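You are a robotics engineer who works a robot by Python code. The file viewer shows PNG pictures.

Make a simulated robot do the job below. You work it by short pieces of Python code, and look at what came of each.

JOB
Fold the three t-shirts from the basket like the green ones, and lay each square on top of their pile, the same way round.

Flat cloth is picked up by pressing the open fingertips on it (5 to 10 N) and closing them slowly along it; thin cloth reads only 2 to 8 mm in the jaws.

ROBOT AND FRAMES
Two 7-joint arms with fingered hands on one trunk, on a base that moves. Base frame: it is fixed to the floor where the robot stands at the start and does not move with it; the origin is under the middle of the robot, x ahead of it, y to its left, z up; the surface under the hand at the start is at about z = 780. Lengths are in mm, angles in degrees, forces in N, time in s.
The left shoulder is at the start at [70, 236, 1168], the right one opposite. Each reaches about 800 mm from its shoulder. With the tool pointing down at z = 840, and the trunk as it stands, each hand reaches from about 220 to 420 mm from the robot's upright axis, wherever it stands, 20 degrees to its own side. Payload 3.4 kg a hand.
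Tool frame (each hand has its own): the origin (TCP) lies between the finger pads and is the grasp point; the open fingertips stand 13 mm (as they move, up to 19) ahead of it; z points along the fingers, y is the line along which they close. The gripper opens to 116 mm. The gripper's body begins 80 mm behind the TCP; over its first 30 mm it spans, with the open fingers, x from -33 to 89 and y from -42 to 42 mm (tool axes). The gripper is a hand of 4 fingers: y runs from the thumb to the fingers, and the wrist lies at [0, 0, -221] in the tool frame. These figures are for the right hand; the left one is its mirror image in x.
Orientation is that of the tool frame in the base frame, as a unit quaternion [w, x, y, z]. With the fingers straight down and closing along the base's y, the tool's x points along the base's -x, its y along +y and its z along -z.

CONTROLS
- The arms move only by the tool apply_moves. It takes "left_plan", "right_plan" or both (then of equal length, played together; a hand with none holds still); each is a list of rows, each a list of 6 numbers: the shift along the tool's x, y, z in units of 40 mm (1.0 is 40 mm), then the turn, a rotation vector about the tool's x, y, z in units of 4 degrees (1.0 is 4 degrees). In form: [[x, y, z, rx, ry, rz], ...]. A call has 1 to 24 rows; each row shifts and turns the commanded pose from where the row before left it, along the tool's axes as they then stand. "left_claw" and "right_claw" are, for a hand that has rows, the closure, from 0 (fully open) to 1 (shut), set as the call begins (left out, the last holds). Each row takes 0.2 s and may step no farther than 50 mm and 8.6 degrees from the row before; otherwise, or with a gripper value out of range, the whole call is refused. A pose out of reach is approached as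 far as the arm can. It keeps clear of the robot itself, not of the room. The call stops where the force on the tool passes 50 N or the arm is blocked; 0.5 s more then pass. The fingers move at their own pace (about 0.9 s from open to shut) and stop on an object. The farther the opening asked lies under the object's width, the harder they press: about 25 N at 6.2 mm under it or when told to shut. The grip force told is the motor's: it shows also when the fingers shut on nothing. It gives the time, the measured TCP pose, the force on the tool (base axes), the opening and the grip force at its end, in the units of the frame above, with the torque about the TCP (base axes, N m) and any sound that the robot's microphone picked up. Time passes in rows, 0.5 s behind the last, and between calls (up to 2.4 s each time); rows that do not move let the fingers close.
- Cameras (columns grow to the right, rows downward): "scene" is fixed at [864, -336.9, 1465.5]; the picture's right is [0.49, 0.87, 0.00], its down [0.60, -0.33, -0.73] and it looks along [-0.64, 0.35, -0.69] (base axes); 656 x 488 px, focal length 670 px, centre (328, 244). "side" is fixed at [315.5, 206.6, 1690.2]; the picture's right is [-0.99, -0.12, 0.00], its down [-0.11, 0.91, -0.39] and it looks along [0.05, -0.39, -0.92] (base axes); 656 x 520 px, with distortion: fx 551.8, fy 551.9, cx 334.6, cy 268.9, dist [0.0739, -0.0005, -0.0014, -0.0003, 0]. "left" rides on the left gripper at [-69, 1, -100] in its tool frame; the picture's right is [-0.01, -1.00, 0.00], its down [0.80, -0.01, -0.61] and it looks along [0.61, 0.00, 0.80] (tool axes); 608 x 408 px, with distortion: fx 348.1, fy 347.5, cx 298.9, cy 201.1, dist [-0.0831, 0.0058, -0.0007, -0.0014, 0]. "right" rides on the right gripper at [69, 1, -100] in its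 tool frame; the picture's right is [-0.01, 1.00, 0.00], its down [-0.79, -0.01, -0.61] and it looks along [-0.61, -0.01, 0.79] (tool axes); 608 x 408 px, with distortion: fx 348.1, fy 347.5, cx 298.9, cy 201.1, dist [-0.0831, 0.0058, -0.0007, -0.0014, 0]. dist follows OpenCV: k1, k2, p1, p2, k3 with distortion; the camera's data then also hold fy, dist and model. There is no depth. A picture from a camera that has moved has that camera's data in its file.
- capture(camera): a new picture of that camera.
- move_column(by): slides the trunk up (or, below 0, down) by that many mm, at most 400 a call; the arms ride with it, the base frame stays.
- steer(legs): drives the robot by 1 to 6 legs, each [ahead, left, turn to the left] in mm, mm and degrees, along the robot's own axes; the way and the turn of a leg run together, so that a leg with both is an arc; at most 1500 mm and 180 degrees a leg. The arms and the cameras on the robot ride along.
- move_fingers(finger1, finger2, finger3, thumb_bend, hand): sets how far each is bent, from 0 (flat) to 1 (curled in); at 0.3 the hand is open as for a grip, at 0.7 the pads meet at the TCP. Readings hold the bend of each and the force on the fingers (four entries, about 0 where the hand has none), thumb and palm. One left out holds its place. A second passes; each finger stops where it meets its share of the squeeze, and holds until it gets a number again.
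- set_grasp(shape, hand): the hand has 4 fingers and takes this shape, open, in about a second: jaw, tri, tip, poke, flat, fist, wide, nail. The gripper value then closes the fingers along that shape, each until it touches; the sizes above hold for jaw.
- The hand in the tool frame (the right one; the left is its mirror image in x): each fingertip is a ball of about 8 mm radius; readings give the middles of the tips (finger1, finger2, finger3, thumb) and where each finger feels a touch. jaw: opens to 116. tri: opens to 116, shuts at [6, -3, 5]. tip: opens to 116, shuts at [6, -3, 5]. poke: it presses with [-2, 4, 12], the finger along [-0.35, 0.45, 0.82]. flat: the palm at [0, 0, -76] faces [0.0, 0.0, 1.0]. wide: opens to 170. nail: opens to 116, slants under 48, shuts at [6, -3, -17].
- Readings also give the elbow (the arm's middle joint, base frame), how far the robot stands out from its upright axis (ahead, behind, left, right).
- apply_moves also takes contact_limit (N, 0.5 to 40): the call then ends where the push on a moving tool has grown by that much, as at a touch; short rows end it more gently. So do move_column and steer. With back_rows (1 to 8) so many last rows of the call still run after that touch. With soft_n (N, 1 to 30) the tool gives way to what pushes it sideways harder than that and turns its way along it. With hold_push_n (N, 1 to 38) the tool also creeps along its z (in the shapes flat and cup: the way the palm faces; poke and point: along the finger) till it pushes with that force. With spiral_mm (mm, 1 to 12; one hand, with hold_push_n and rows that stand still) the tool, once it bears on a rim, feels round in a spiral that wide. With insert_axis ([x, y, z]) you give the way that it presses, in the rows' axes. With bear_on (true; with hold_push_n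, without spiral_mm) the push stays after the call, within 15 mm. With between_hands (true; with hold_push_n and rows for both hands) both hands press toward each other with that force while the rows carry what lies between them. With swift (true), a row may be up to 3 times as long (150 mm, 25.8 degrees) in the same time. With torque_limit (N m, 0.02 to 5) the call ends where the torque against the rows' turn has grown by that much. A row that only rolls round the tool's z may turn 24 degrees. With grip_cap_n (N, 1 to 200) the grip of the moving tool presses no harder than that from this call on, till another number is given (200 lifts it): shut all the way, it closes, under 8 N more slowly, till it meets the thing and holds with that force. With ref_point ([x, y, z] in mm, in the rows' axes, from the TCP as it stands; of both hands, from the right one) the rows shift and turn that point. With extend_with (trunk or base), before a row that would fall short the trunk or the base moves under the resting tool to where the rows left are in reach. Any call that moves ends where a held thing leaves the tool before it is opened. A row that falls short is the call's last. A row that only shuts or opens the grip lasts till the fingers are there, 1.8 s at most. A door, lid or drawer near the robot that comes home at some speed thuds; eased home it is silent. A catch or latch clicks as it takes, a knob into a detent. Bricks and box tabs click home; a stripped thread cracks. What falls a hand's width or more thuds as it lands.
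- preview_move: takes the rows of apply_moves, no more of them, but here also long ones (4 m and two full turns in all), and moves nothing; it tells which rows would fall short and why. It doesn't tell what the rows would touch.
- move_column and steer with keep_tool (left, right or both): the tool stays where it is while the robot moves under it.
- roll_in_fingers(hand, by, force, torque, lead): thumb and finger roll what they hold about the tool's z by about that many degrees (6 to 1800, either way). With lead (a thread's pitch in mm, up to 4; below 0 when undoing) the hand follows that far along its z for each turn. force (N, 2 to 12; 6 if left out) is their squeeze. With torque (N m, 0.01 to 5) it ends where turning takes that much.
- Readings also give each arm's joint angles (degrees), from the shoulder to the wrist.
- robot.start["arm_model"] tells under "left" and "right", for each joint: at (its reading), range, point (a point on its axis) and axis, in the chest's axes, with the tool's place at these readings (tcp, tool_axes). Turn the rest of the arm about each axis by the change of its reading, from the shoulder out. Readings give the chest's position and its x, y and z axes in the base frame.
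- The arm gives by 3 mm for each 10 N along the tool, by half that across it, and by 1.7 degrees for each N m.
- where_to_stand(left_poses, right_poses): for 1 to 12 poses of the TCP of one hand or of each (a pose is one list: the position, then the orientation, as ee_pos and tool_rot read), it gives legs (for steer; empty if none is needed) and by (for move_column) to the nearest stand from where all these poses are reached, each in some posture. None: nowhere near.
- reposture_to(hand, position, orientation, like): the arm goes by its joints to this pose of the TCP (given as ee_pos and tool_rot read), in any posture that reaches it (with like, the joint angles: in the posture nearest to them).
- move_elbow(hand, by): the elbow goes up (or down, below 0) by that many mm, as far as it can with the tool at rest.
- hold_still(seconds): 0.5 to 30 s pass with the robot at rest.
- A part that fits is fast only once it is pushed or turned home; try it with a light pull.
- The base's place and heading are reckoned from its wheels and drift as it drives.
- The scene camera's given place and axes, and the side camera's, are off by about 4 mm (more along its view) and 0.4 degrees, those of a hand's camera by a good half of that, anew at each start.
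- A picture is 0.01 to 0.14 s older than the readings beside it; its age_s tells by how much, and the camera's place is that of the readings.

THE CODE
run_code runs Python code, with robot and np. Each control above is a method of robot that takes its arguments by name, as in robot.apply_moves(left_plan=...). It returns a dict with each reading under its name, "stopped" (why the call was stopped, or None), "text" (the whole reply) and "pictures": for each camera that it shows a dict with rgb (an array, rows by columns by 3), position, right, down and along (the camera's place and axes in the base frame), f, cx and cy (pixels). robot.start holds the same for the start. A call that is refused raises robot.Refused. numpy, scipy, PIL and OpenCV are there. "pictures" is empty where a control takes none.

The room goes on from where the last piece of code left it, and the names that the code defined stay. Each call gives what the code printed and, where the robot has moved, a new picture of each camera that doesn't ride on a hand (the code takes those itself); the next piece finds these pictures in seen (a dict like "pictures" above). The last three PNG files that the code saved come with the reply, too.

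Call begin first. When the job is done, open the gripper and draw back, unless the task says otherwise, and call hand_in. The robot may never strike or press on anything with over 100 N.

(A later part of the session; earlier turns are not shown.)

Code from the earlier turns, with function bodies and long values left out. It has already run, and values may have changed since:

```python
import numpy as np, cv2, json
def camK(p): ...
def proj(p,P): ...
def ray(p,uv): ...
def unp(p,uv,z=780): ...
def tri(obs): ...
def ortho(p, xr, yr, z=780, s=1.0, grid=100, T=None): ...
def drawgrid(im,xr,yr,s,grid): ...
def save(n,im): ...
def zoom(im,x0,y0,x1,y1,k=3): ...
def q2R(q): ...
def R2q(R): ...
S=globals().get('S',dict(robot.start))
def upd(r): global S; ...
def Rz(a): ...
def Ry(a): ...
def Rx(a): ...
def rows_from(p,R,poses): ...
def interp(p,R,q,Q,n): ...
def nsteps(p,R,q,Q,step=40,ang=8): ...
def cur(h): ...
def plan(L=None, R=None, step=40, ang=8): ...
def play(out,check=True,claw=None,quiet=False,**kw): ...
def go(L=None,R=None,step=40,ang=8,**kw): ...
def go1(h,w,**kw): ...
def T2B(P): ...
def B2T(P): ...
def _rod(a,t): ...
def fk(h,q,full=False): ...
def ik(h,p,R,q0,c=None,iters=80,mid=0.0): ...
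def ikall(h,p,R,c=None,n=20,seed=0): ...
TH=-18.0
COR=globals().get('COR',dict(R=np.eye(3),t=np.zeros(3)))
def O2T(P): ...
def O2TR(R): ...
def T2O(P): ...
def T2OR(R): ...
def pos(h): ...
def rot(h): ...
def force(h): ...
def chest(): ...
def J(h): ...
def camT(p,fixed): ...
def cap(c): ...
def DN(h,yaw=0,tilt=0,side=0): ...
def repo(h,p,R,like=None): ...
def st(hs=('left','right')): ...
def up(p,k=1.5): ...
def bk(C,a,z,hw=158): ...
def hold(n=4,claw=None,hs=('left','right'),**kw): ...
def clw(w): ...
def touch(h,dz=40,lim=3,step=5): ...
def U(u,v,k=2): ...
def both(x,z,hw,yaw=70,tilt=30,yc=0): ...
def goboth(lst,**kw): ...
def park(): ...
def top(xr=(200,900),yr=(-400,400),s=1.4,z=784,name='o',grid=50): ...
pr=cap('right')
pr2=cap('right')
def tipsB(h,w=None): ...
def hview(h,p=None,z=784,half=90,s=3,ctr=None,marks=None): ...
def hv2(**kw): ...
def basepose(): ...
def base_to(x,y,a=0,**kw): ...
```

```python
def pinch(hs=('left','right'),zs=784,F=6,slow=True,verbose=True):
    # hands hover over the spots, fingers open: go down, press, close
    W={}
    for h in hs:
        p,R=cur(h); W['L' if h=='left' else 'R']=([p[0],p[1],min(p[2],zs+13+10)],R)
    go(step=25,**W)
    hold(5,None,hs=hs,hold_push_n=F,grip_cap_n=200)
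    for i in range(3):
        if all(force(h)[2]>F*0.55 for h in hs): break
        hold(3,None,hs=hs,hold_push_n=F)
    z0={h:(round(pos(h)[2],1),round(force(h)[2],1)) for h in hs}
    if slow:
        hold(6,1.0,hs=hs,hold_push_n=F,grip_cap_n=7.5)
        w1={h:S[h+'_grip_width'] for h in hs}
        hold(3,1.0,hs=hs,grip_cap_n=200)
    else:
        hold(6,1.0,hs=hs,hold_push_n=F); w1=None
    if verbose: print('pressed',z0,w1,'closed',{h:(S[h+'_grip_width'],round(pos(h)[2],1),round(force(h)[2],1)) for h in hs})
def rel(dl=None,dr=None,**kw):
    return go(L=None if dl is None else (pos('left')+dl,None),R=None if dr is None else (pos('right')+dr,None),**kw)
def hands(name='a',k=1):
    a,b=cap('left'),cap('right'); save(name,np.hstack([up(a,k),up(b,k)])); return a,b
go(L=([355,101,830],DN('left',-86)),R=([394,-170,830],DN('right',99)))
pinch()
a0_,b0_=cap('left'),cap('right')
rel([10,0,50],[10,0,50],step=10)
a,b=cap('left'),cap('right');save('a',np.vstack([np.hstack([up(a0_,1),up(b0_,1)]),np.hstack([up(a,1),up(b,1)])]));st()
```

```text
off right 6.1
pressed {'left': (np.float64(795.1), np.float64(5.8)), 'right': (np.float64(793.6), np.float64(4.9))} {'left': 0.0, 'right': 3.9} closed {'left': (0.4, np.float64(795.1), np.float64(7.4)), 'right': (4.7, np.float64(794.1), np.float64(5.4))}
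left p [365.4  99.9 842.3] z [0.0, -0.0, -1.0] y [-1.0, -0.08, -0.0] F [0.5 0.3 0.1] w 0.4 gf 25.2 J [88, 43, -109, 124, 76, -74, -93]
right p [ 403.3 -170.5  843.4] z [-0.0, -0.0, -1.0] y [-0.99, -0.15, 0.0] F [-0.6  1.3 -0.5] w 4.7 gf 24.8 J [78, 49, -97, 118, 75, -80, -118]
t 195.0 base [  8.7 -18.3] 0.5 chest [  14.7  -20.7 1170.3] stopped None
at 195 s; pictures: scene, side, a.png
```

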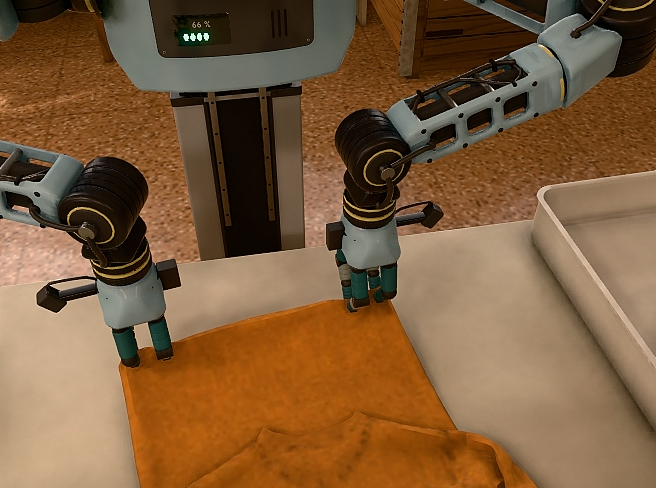

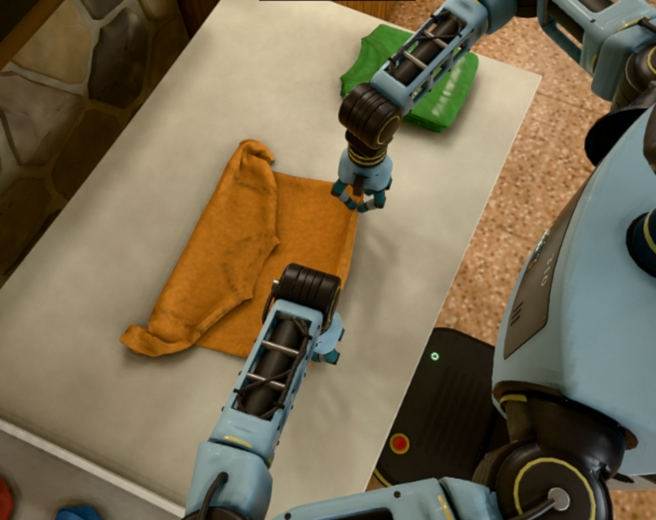

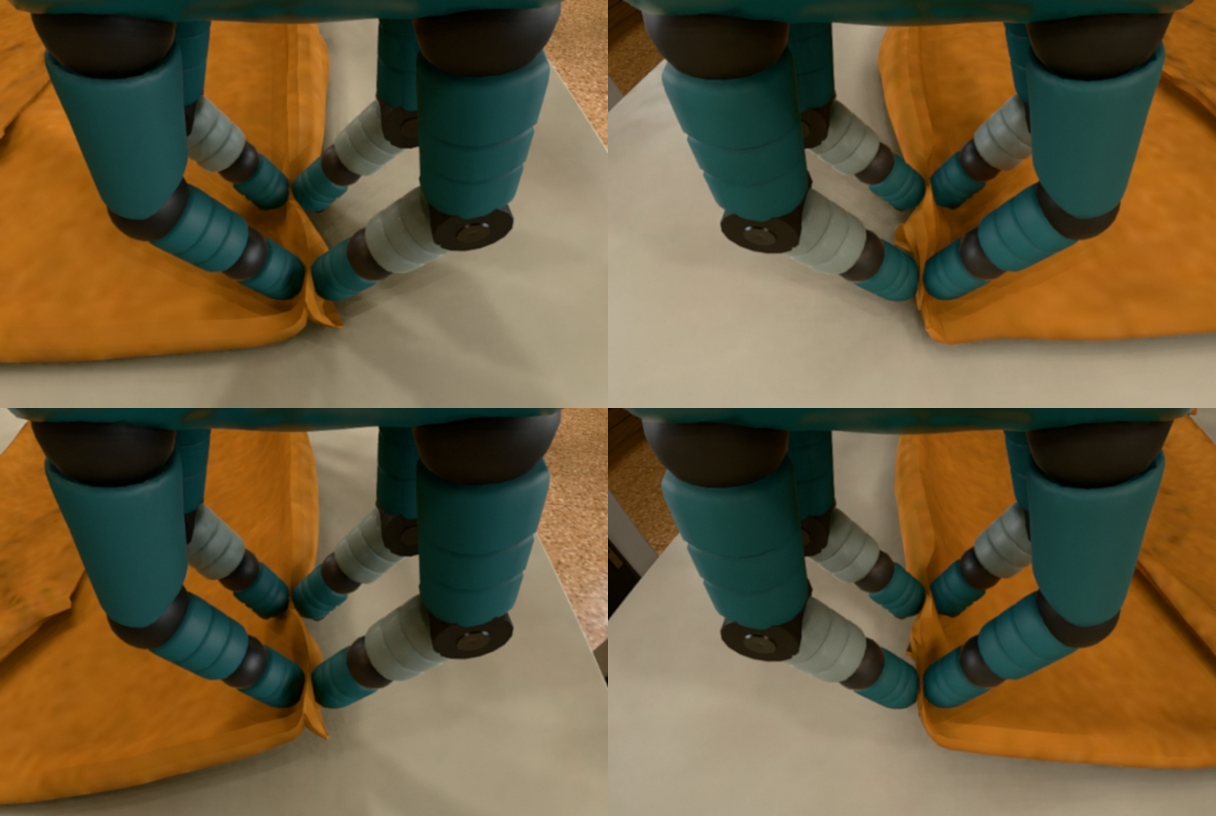

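```python
def OR(h,fwd=0,inw=0,yaw=0):
    return Rz(yaw)@Ry(-fwd)@DN(h,-90 if h=='left' else 90,inw)
def pair(x,z,hw,fwd=0,inw=0,yc=0,yaw=0):
    e=Rz(yaw)@[0,hw,0];c=np.array([x,yc,z],float)
    return (c+e,OR('left',fwd,inw,yaw)),(c-e,OR('right',fwd,inw,yaw))
def gop(lst,**kw):
    W=[pair(*a) for a in lst]
    return go(L=[w[0] for w in W],R=[w[1] for w in W],**kw)
gop([(440,950,137,0,5,-30,7),(520,1100,137,10,15,-25,4),(540,1320,137,25,25,-20,0)],step=25)
hold(6);st()
```

```text
left p [ 540.9  111.4 1322. ] z [0.37, -0.42, -0.83] y [-0.91, 0.01, -0.42] F [ 0.2 -0.3 -0.1] w 0.5 gf 25.1 J [123, 36, -75, 72, 110, -95, -139]
right p [ 541.5 -160.2 1317.8] z [0.38, 0.42, -0.82] y [-0.91, -0.0, -0.42] F [0.1 0.1 0.4] w 4.6 gf 25.0 J [116, 36, -65, 74, 104, -99, -138]
t 201.4 base [  8.7 -18.3] 0.5 chest [  14.7  -20.4 1171.1] stopped None
at 201 s; pictures: scene, side
```

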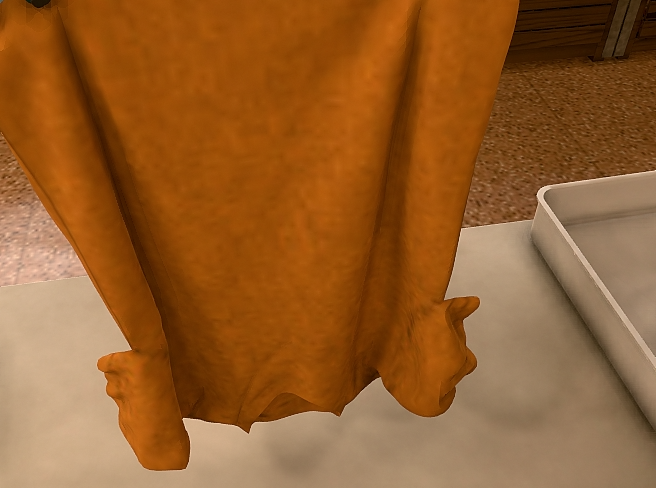

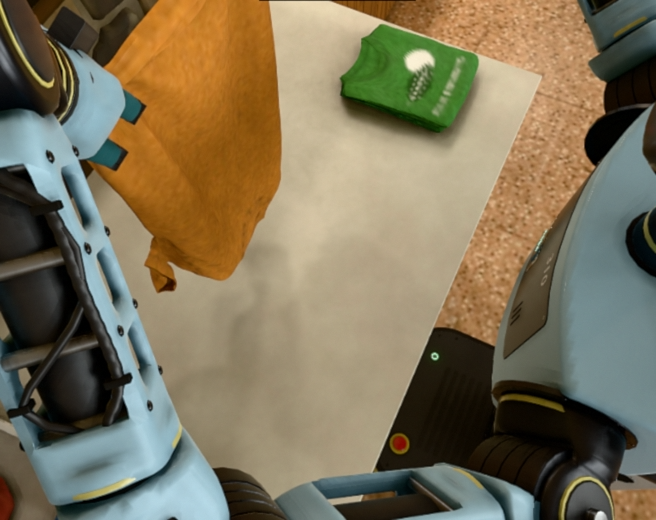

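```python
gop([(540,1320,139,45,5,-20,0),(540,1320,141,50,-5,-20,0)],step=10,ang=4)
hold(6);st()
```

```text
left p [ 539.8  122.6 1318.7] z [0.76, 0.09, -0.64] y [-0.64, -0.01, -0.77] F [-0.6 -0.5 -0.4] w 0.8 gf 25.1 J [132, 36, -86, 98, 81, -94, -118]
right p [ 537.  -160.4 1321. ] z [0.76, -0.09, -0.64] y [-0.64, 0.01, -0.76] F [ 0.2  1.9 -1. ] w 4.6 gf 25.3 J [126, 35, -78, 98, 77, -100, -119]
t 206.0 base [  8.7 -18.3] 0.5 chest [  15.5  -19.8 1169.5] stopped None
at 206 s; pictures: scene, side
```

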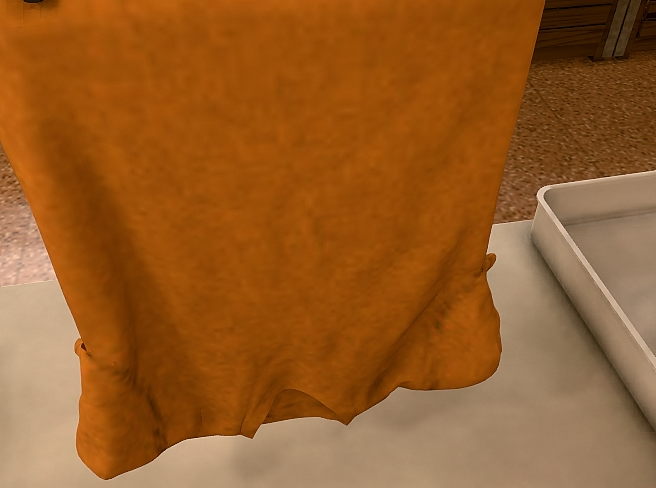

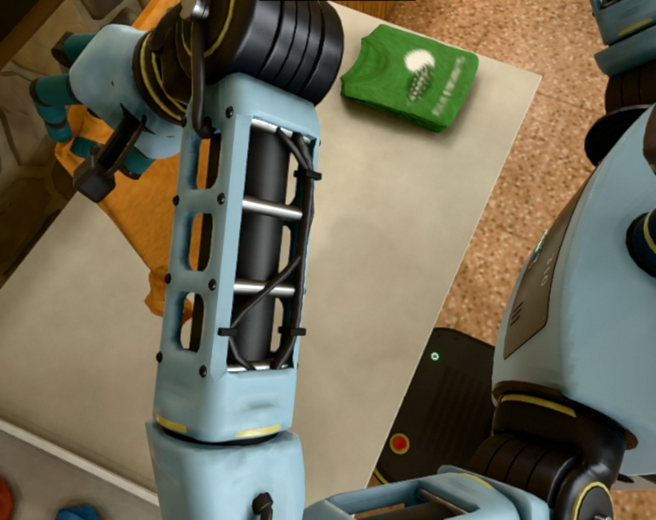

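```python
base_to(-170,-10)
print(pos('left'),pos('right'))
yc=(pos('left')[1]+pos('right')[1])/2
gop([(260,1300,141,45,-3,yc,0)],step=15);hold(5)
gop([(260,1265,141,45,-3,yc,0),(400,1150,141,40,-3,yc,0)],step=15)
st()
```

```text
[ 359.   134.5 1319. ] [ 358.1 -147.6 1321.9]
left p [ 400.   132.6 1150.4] z [0.65, 0.05, -0.76] y [-0.76, 0.0, -0.65] F [-1.   0.5 -0.6] w 0.8 gf 24.8 J [116, 40, -94, 105, 75, -83, -114]
right p [ 402.6 -146.2 1150.8] z [0.64, -0.05, -0.77] y [-0.77, -0.01, -0.64] F [ 0.5  0.5 -0.2] w 4.6 gf 25.0 J [116, 40, -93, 104, 75, -84, -114]
t 218.3 base [-167.2   -8.2] 0.6 chest [-164.4  -11.1 1170.3] stopped None
at 218 s; pictures: scene, side
```

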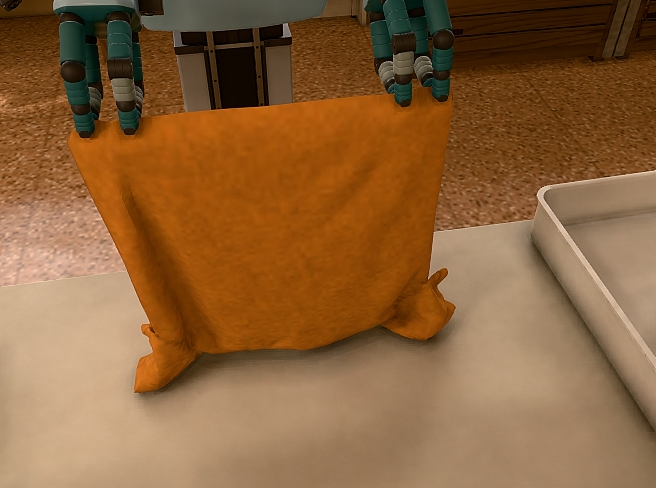

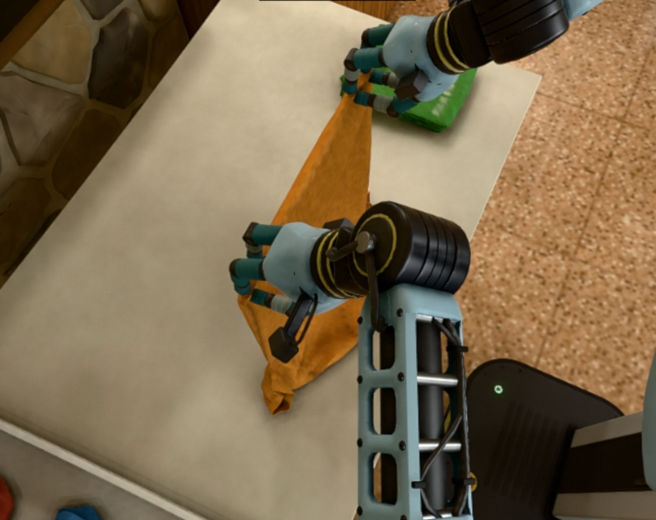

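```python
base_to(0,-8,keep_tool='both')
gop([(560,985,140,20,0,yc,0)],step=15)
base_to(150,-8,keep_tool='both')
gop([(700,840,139,5,0,yc,0),(745,803,139,0,0,yc,0)],step=15)
st()
```

```text
left p [741.8 129.7 803.8] z [-0.0, 0.0, -1.0] y [-1.0, 0.0, 0.0] F [ 0.1 -0.2 -0.3] w 0.7 gf 25.2 J [80, 16, -101, 52, 90, -73, -144]
right p [ 743.9 -147.3  803.1] z [0.0, 0.0, -1.0] y [-1.0, -0.0, -0.0] F [-0.2  0.8  0.3] w 4.7 gf 25.4 J [79, 17, -100, 52, 89, -73, -144]
t 237.7 base [151.9  -4.8] 0.1 chest [ 158.6   -6.3 1171.4] stopped None
at 238 s; pictures: scene, side
```

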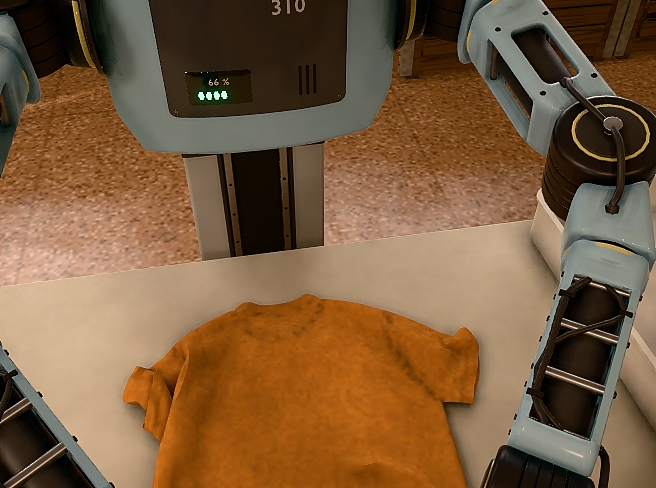

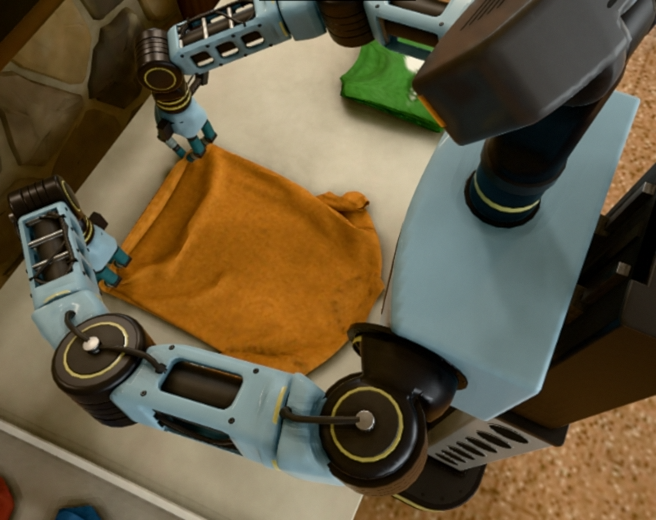

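```python
gop([(750,798,139,0,0,yc,0)],step=10)
hold(4,clw(36))
gop([(758,815,139,0,0,yc,0),(755,880,139,0,0,yc,0)],step=15)
hv2()
gop([(620,1000,250,0,0,yc,0)])
base_to(40,0)
def park():
    bx,by,_=basepose()
    go(L=([bx+340,by+430,1060],DN('left',-30,0)),R=([bx+340,by-400,1060],DN('right',30,0)),claw=0)
park()
ps=top()
```

```text
at 249 s; pictures: scene, side, h.png, o.png
```

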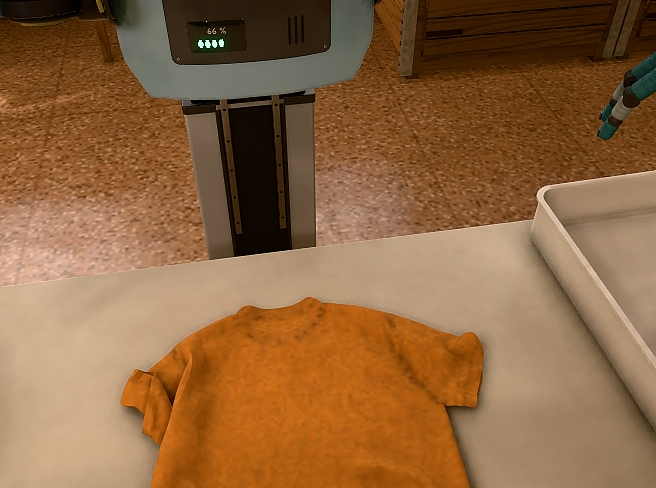

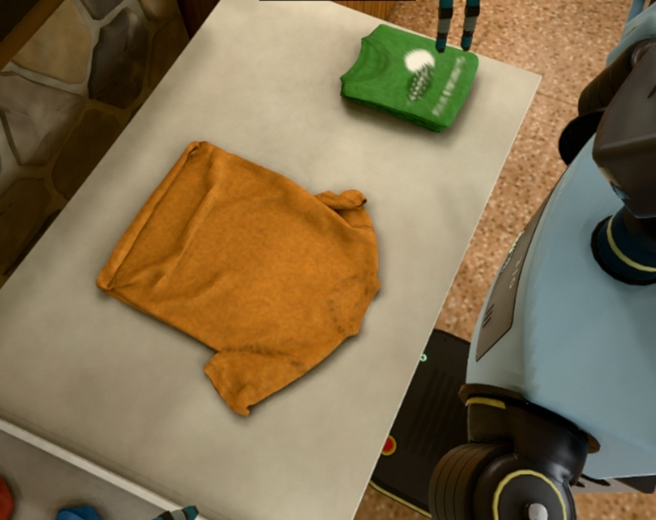

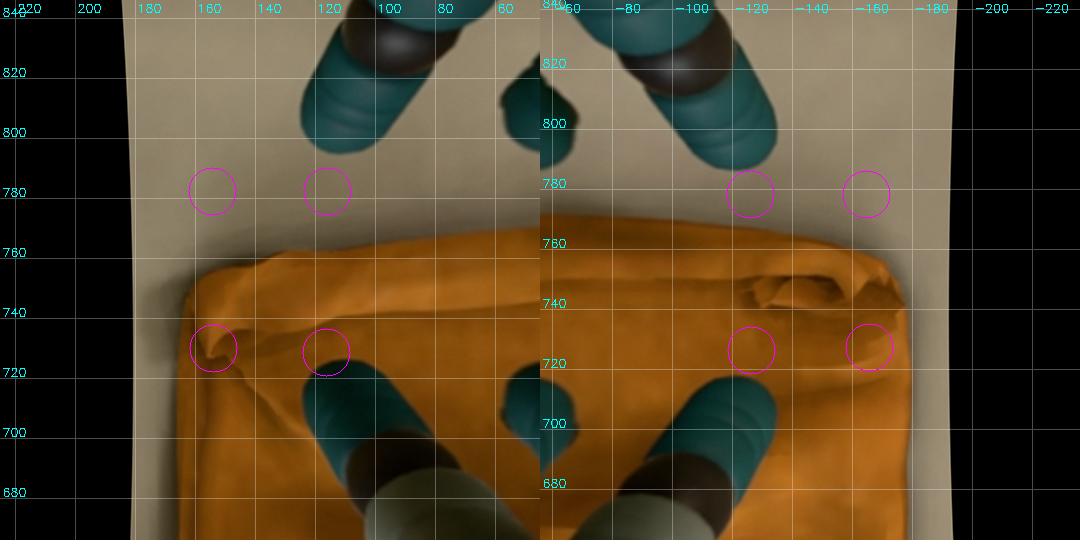

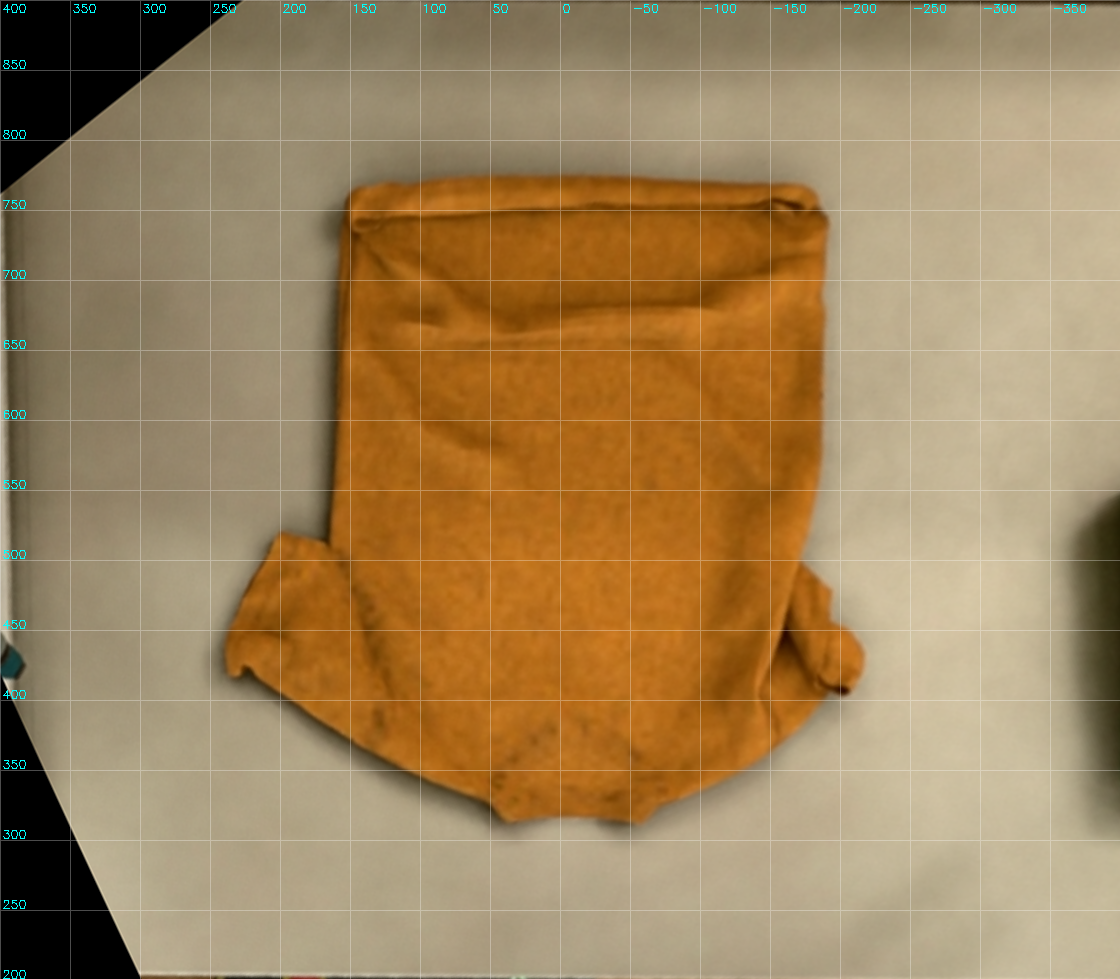

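```python
go(L=[([450,300,960],DN('left',-70,0)),([450,235,900],DN('left',-70,0))],R=[([450,-300,960],DN('right',70,0)),([440,-225,900],DN('right',70,0))])
a,b=cap('left'),cap('right');save('a',up(a,1.8));save('b',up(b,1.8))
```

```text
at 252 s; pictures: scene, side, a.png, b.png
```

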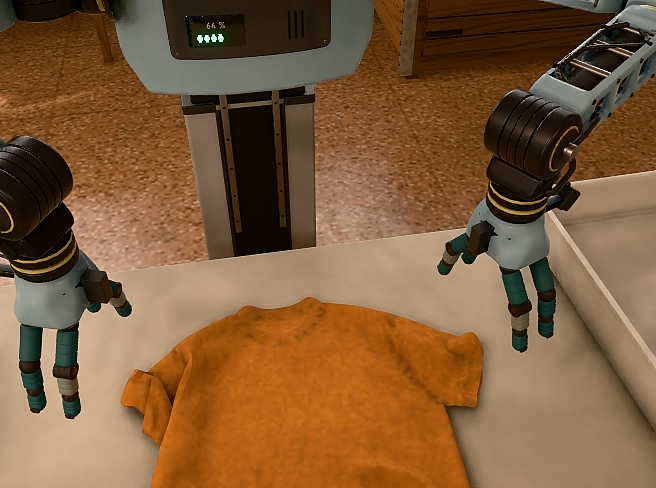

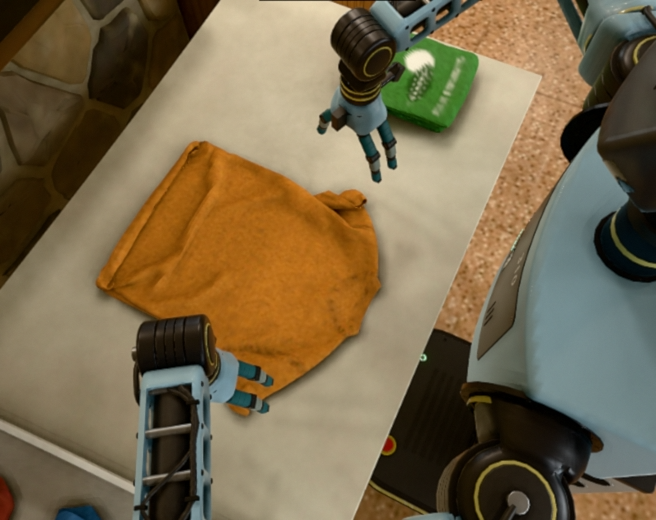

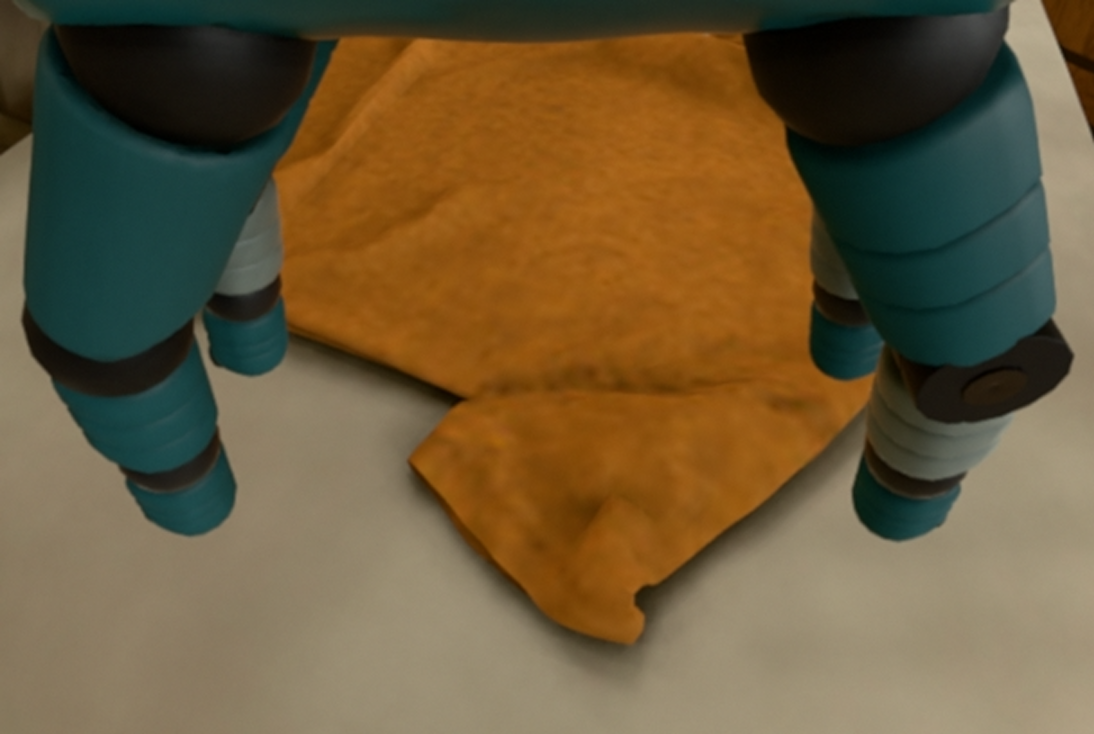

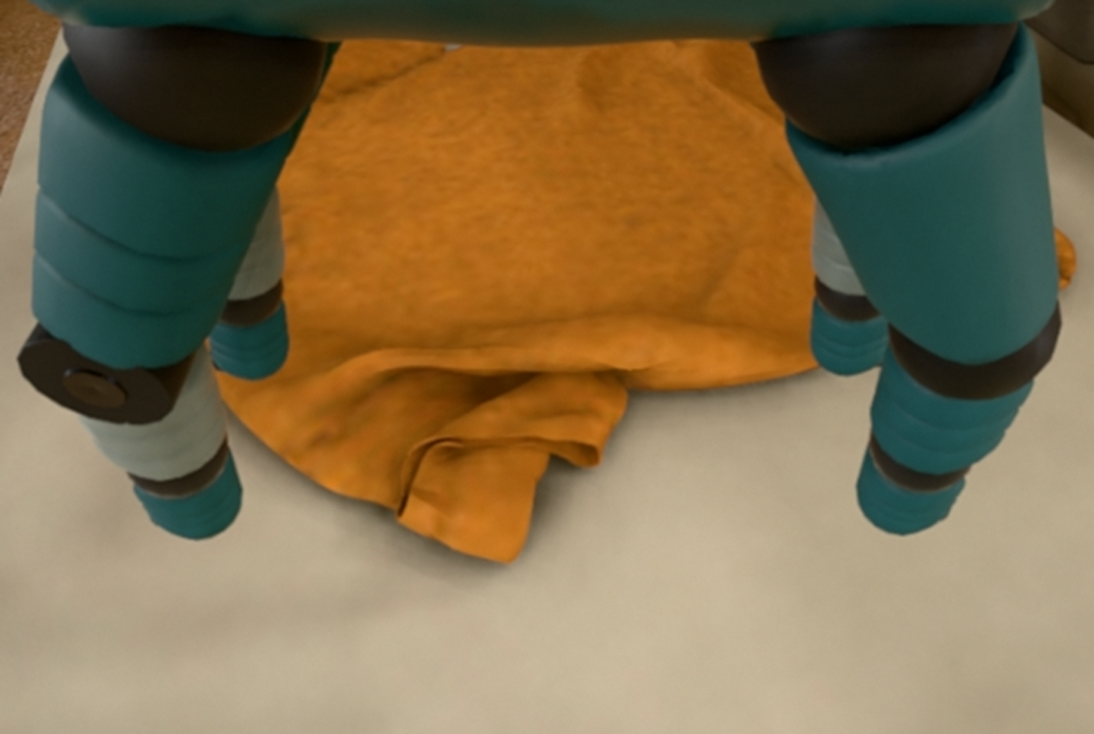

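```python
save('h',np.hstack([ortho(a,(350,550),(110,290),z=788,s=3,grid=20),ortho(b,(350,550),(-270,-90),z=790,s=3,grid=20)]))
go(R=[([440,-215,850],DN('right',90,15))])
b2=cap('right');save('b',up(b2,1.8))
```

```text
at 253 s; pictures: scene, side, h.png, b.png
```

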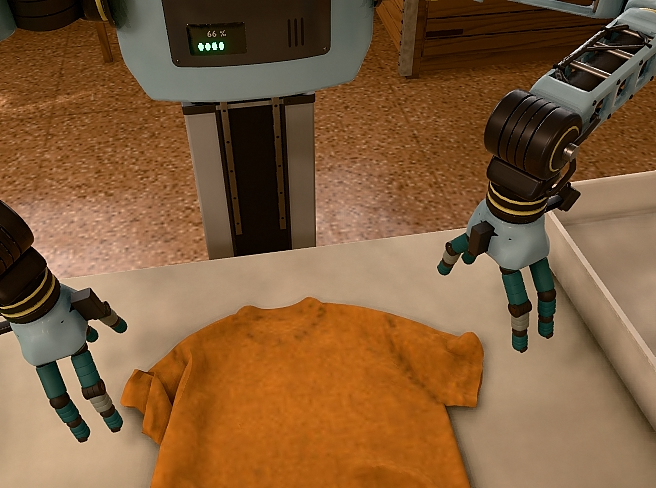

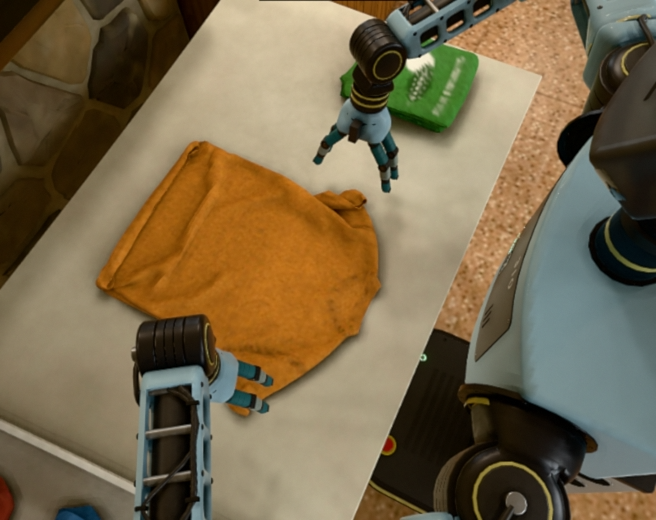

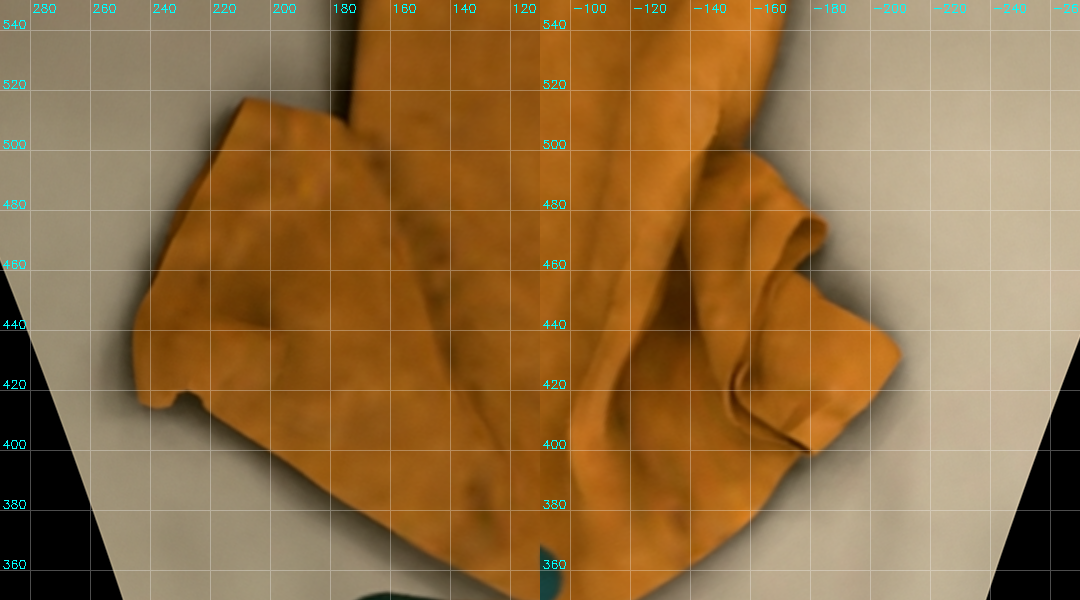

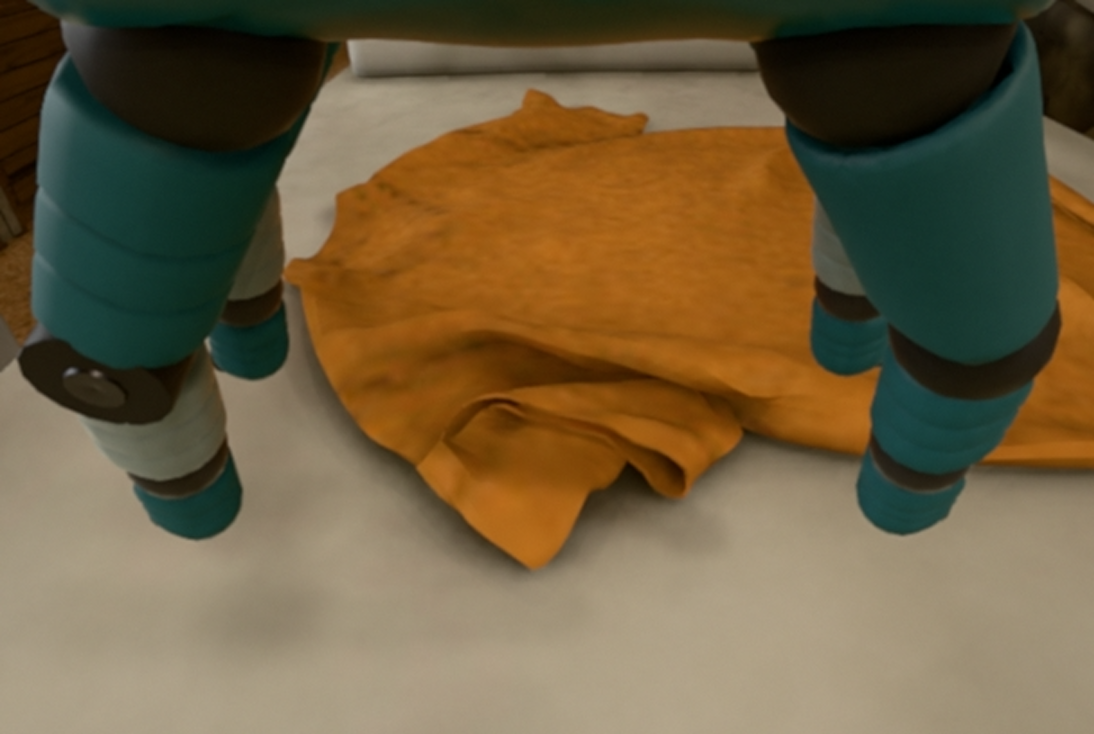

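```python
def press(h,F=5,zs=784,bear=False):
    p,R=cur(h)
    if p[2]>zs+25: go1(h,([p[0],p[1],zs+23],R),step=25)
    for i in range(4):
        hold(4,None,hs=[h],hold_push_n=F,**({'bear_on':True} if bear else {}))
        if force(h)[2]>F*0.55: break
go(L=([450,20,860],DN('left',-90)),R=([438,-140,860],DN('right',20)),claw=1.0)
press('left',6,bear=True)
press('right',2,zs=790)
st()
b1=cap('right')
p=pos('right')
go(R=(p+[18,-60,0],None),step=8,hold_push_n=2);st(['right'])
b2=cap('right');c2=cap('scene')
save('b',np.hstack([up(b1,1),up(b2,1)]))
```

```text
left p [452.   17.9 796.2] z [-0.0, -0.0, -1.0] y [-1.0, 0.0, 0.0] F [0.  0.  6.2] w 0.2 gf 25.1 J [77, 20, -102, 96, 76, -76, -101]
right p [ 439.8 -141.1  802.8] z [0.0, -0.0, -1.0] y [-0.34, 0.94, -0.0] F [1.1 0.1 0. ] w 0.0 gf 25.1 J [77, 44, -102, 112, 73, -75, -39]
t 266.2 base [38.7  2. ] 0.1 chest [  40.2   -2.5 1164.6] stopped None
right p [ 456.9 -201.1  797.8] z [0.0, 0.0, -1.0] y [-0.34, 0.94, -0.0] F [ 0.3 -0.7  0.6] w 0.0 gf 24.8 J [77, 53, -101, 111, 74, -73, -49]
t 268.3 base [38.7  2. ] 0.1 chest [  40.2   -2.7 1164.6] stopped None
at 268 s; pictures: scene, side, b.png
```

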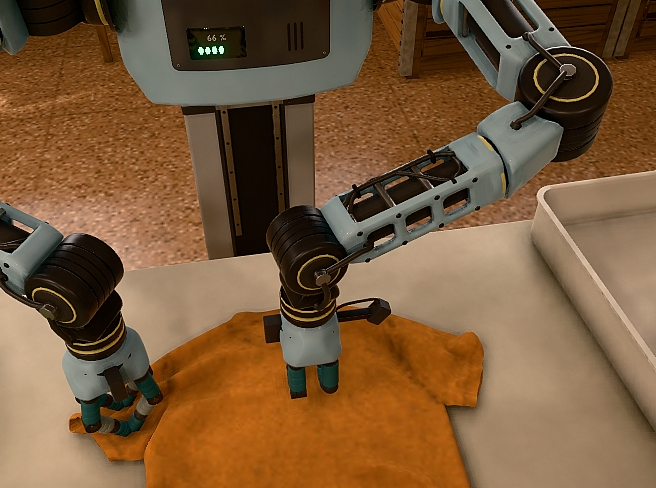

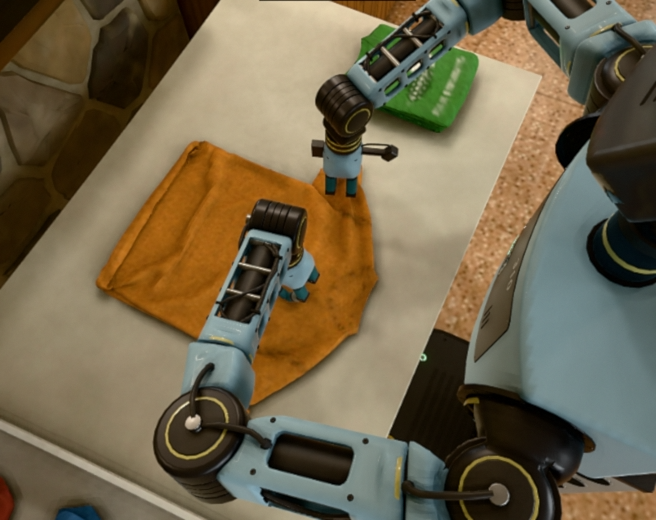

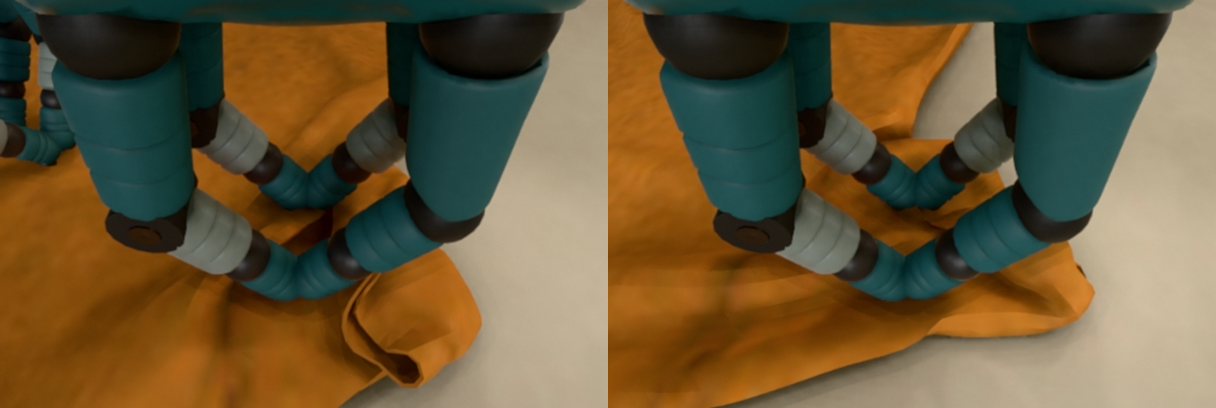

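```python
p=pos('right')
go(R=(p+[15,-65,0],None),step=8,hold_push_n=1.5);st(['right'])
rel(None,[0,0,40],step=20)
go(R=[([450,-215,900],DN('right',70,0))],claw=0)
b=cap('right');save('b',up(b,1.8));st()
```

```text
right p [ 472.7 -265.7  796.1] z [0.0, 0.0, -1.0] y [-0.34, 0.94, 0.0] F [-0.2  0.8  1.3] w 0.0 gf 24.9 J [76, 61, -100, 107, 77, -71, -61]
t 271.0 base [38.7  2. ] 0.1 chest [  39.9   -2.7 1164.6] stopped None
left p [452.   17.9 796.2] z [-0.0, -0.0, -1.0] y [-1.0, 0.0, 0.0] F [-0.1 -0.   6.5] w 0.2 gf 25.0 J [77, 20, -101, 96, 76, -76, -101]
right p [ 448.6 -214.   899.8] z [-0.0, -0.01, -1.0] y [-0.94, 0.34, -0.0] F [0.3 0.4 0.4] w 116.1 gf 0.0 J [89, 60, -96, 120, 86, -84, -100]
t 274.1 base [38.7  2. ] 0.1 chest [  40.9   -1.9 1162.3] stopped None
at 274 s; pictures: scene, side, b.png
```

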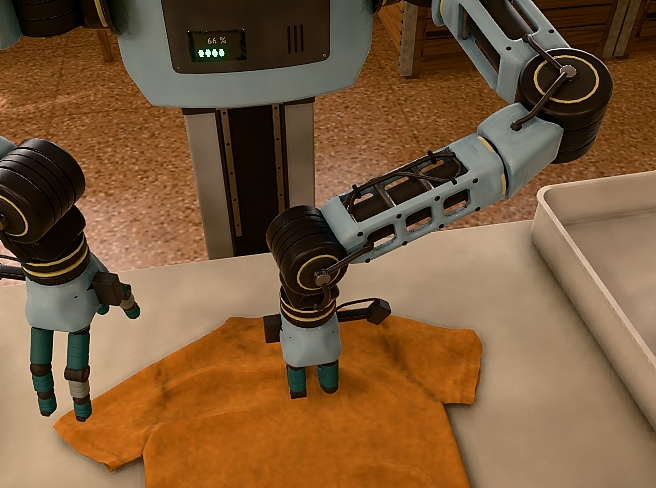

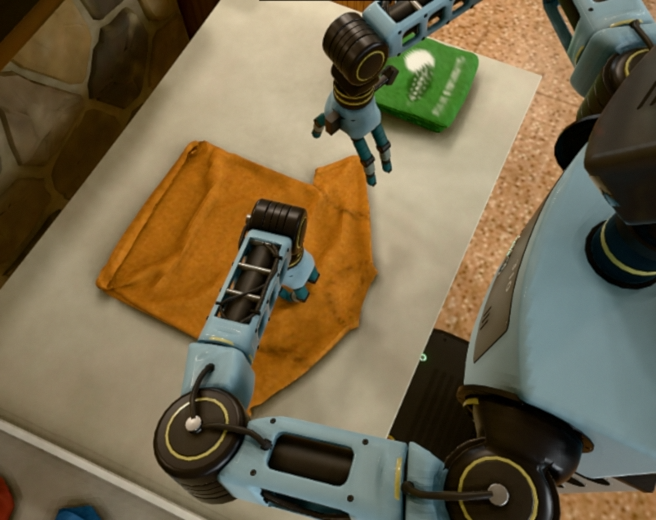

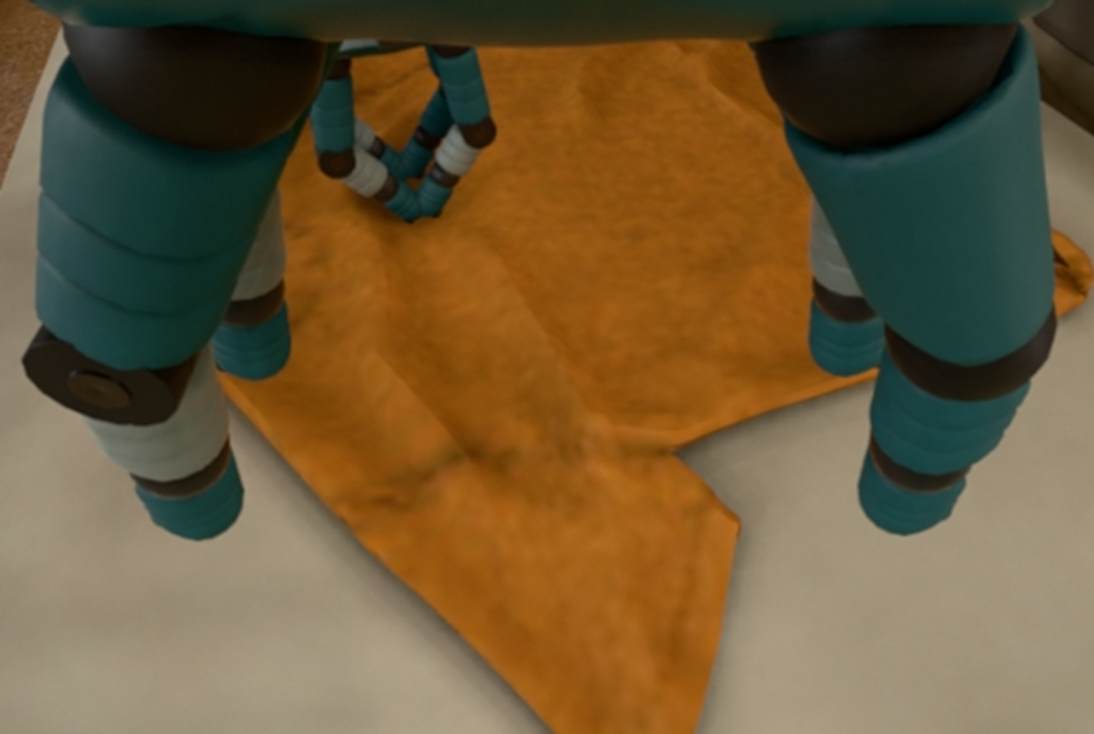

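```python
rel([0,0,60],None,step=20)
go(L=([520,120,900],OR('left')),R=([520,-130,900],OR('right')),claw=1.0)
base_to(150,-8)
gop([(700,850,115,10,0,-10,0),(700,803,115,10,0,-10,0)],step=20)
hold(2)
print(tipsB('left')[:,2]-8,tipsB('right')[:,2]-8)
a0_,b0_=cap('left'),cap('right')
gop([(700,799,115,10,0,-10,0),(770,799,115,12,0,-10,0),(810,799,115,15,0,-10,0)],step=8)
st()
gop([(810,830,115,15,0,-10,0),(770,900,115,10,0,-10,0)],step=20)
hv2()
```

```text
[787.9 788.5 790.7 789.9] [788.7 791.  792.8 792.4]
left p [810.8 104.8 799.7] z [0.26, 0.0, -0.97] y [-0.97, -0.0, -0.26] F [0.5 0.9 0.6] w 0.2 gf 25.5 J [76, 10, -94, 42, 75, -63, -143]
right p [ 808.2 -126.3  797.8] z [0.26, 0.01, -0.97] y [-0.97, 0.0, -0.26] F [-0.6 -0.2  0.7] w 0.0 gf 24.4 J [76, 10, -96, 43, 77, -62, -143]
t 286.2 base [150.2 -10.3] 0.1 chest [ 157.7  -10.6 1165.6] stopped None
at 288 s; pictures: scene, side, h.png
```

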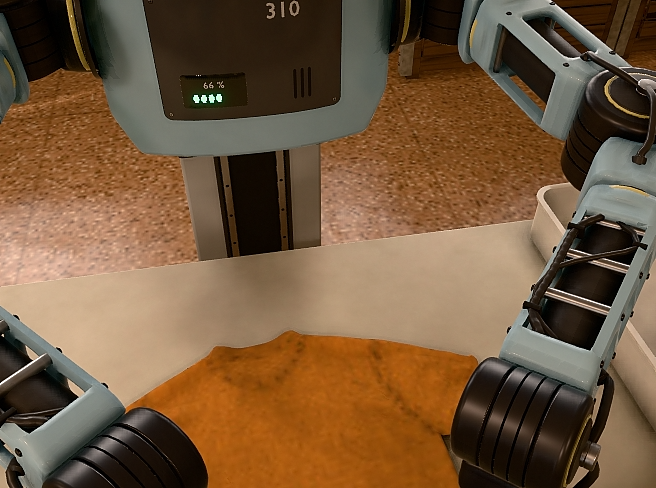

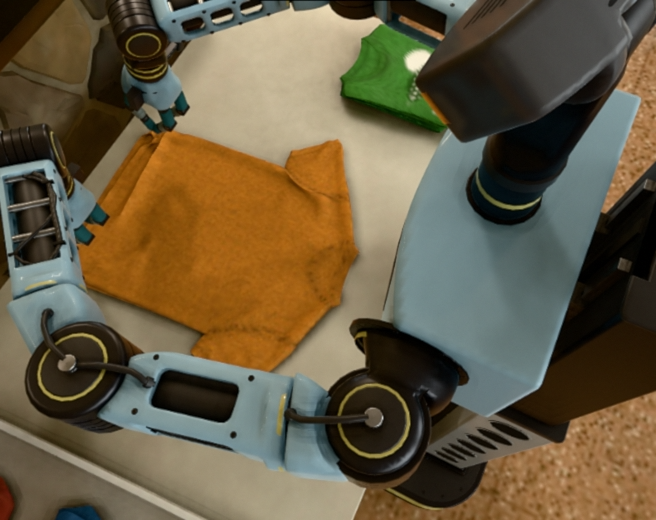

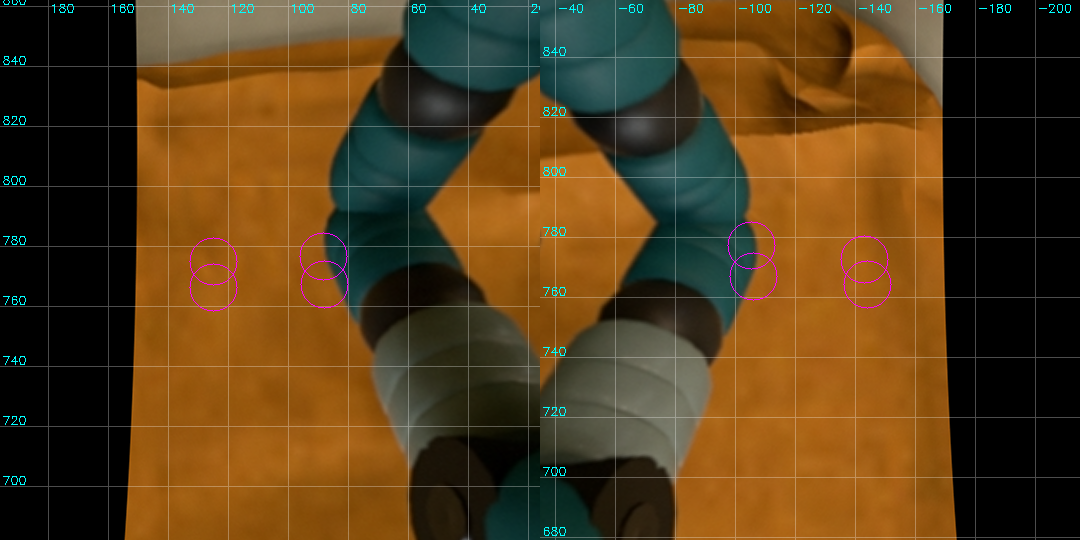

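```python
gop([(600,900,115,0,0,-10,0)])
base_to(20,-10)
def pressboth(F=4,zs=784):
    go(L=([*pos('left')[:2],zs+22],None),R=([*pos('right')[:2],zs+22],None),step=25)
    for i in range(4):
        hold(4,None,hold_push_n=F)
        if min(force(h)[2] for h in('left','right'))>F*0.5: break
gop([(450,860,115,0,0,-12,0)])
pressboth(2)
rel([-115,0,0],[-115,0,0],step=10,hold_push_n=2)
rel([0,0,60],[0,0,60],step=20)
gop([(430,950,250,0,0,-12,0)])
park();ps=top()
```

```text
at 306 s; pictures: scene, side, o.png
```

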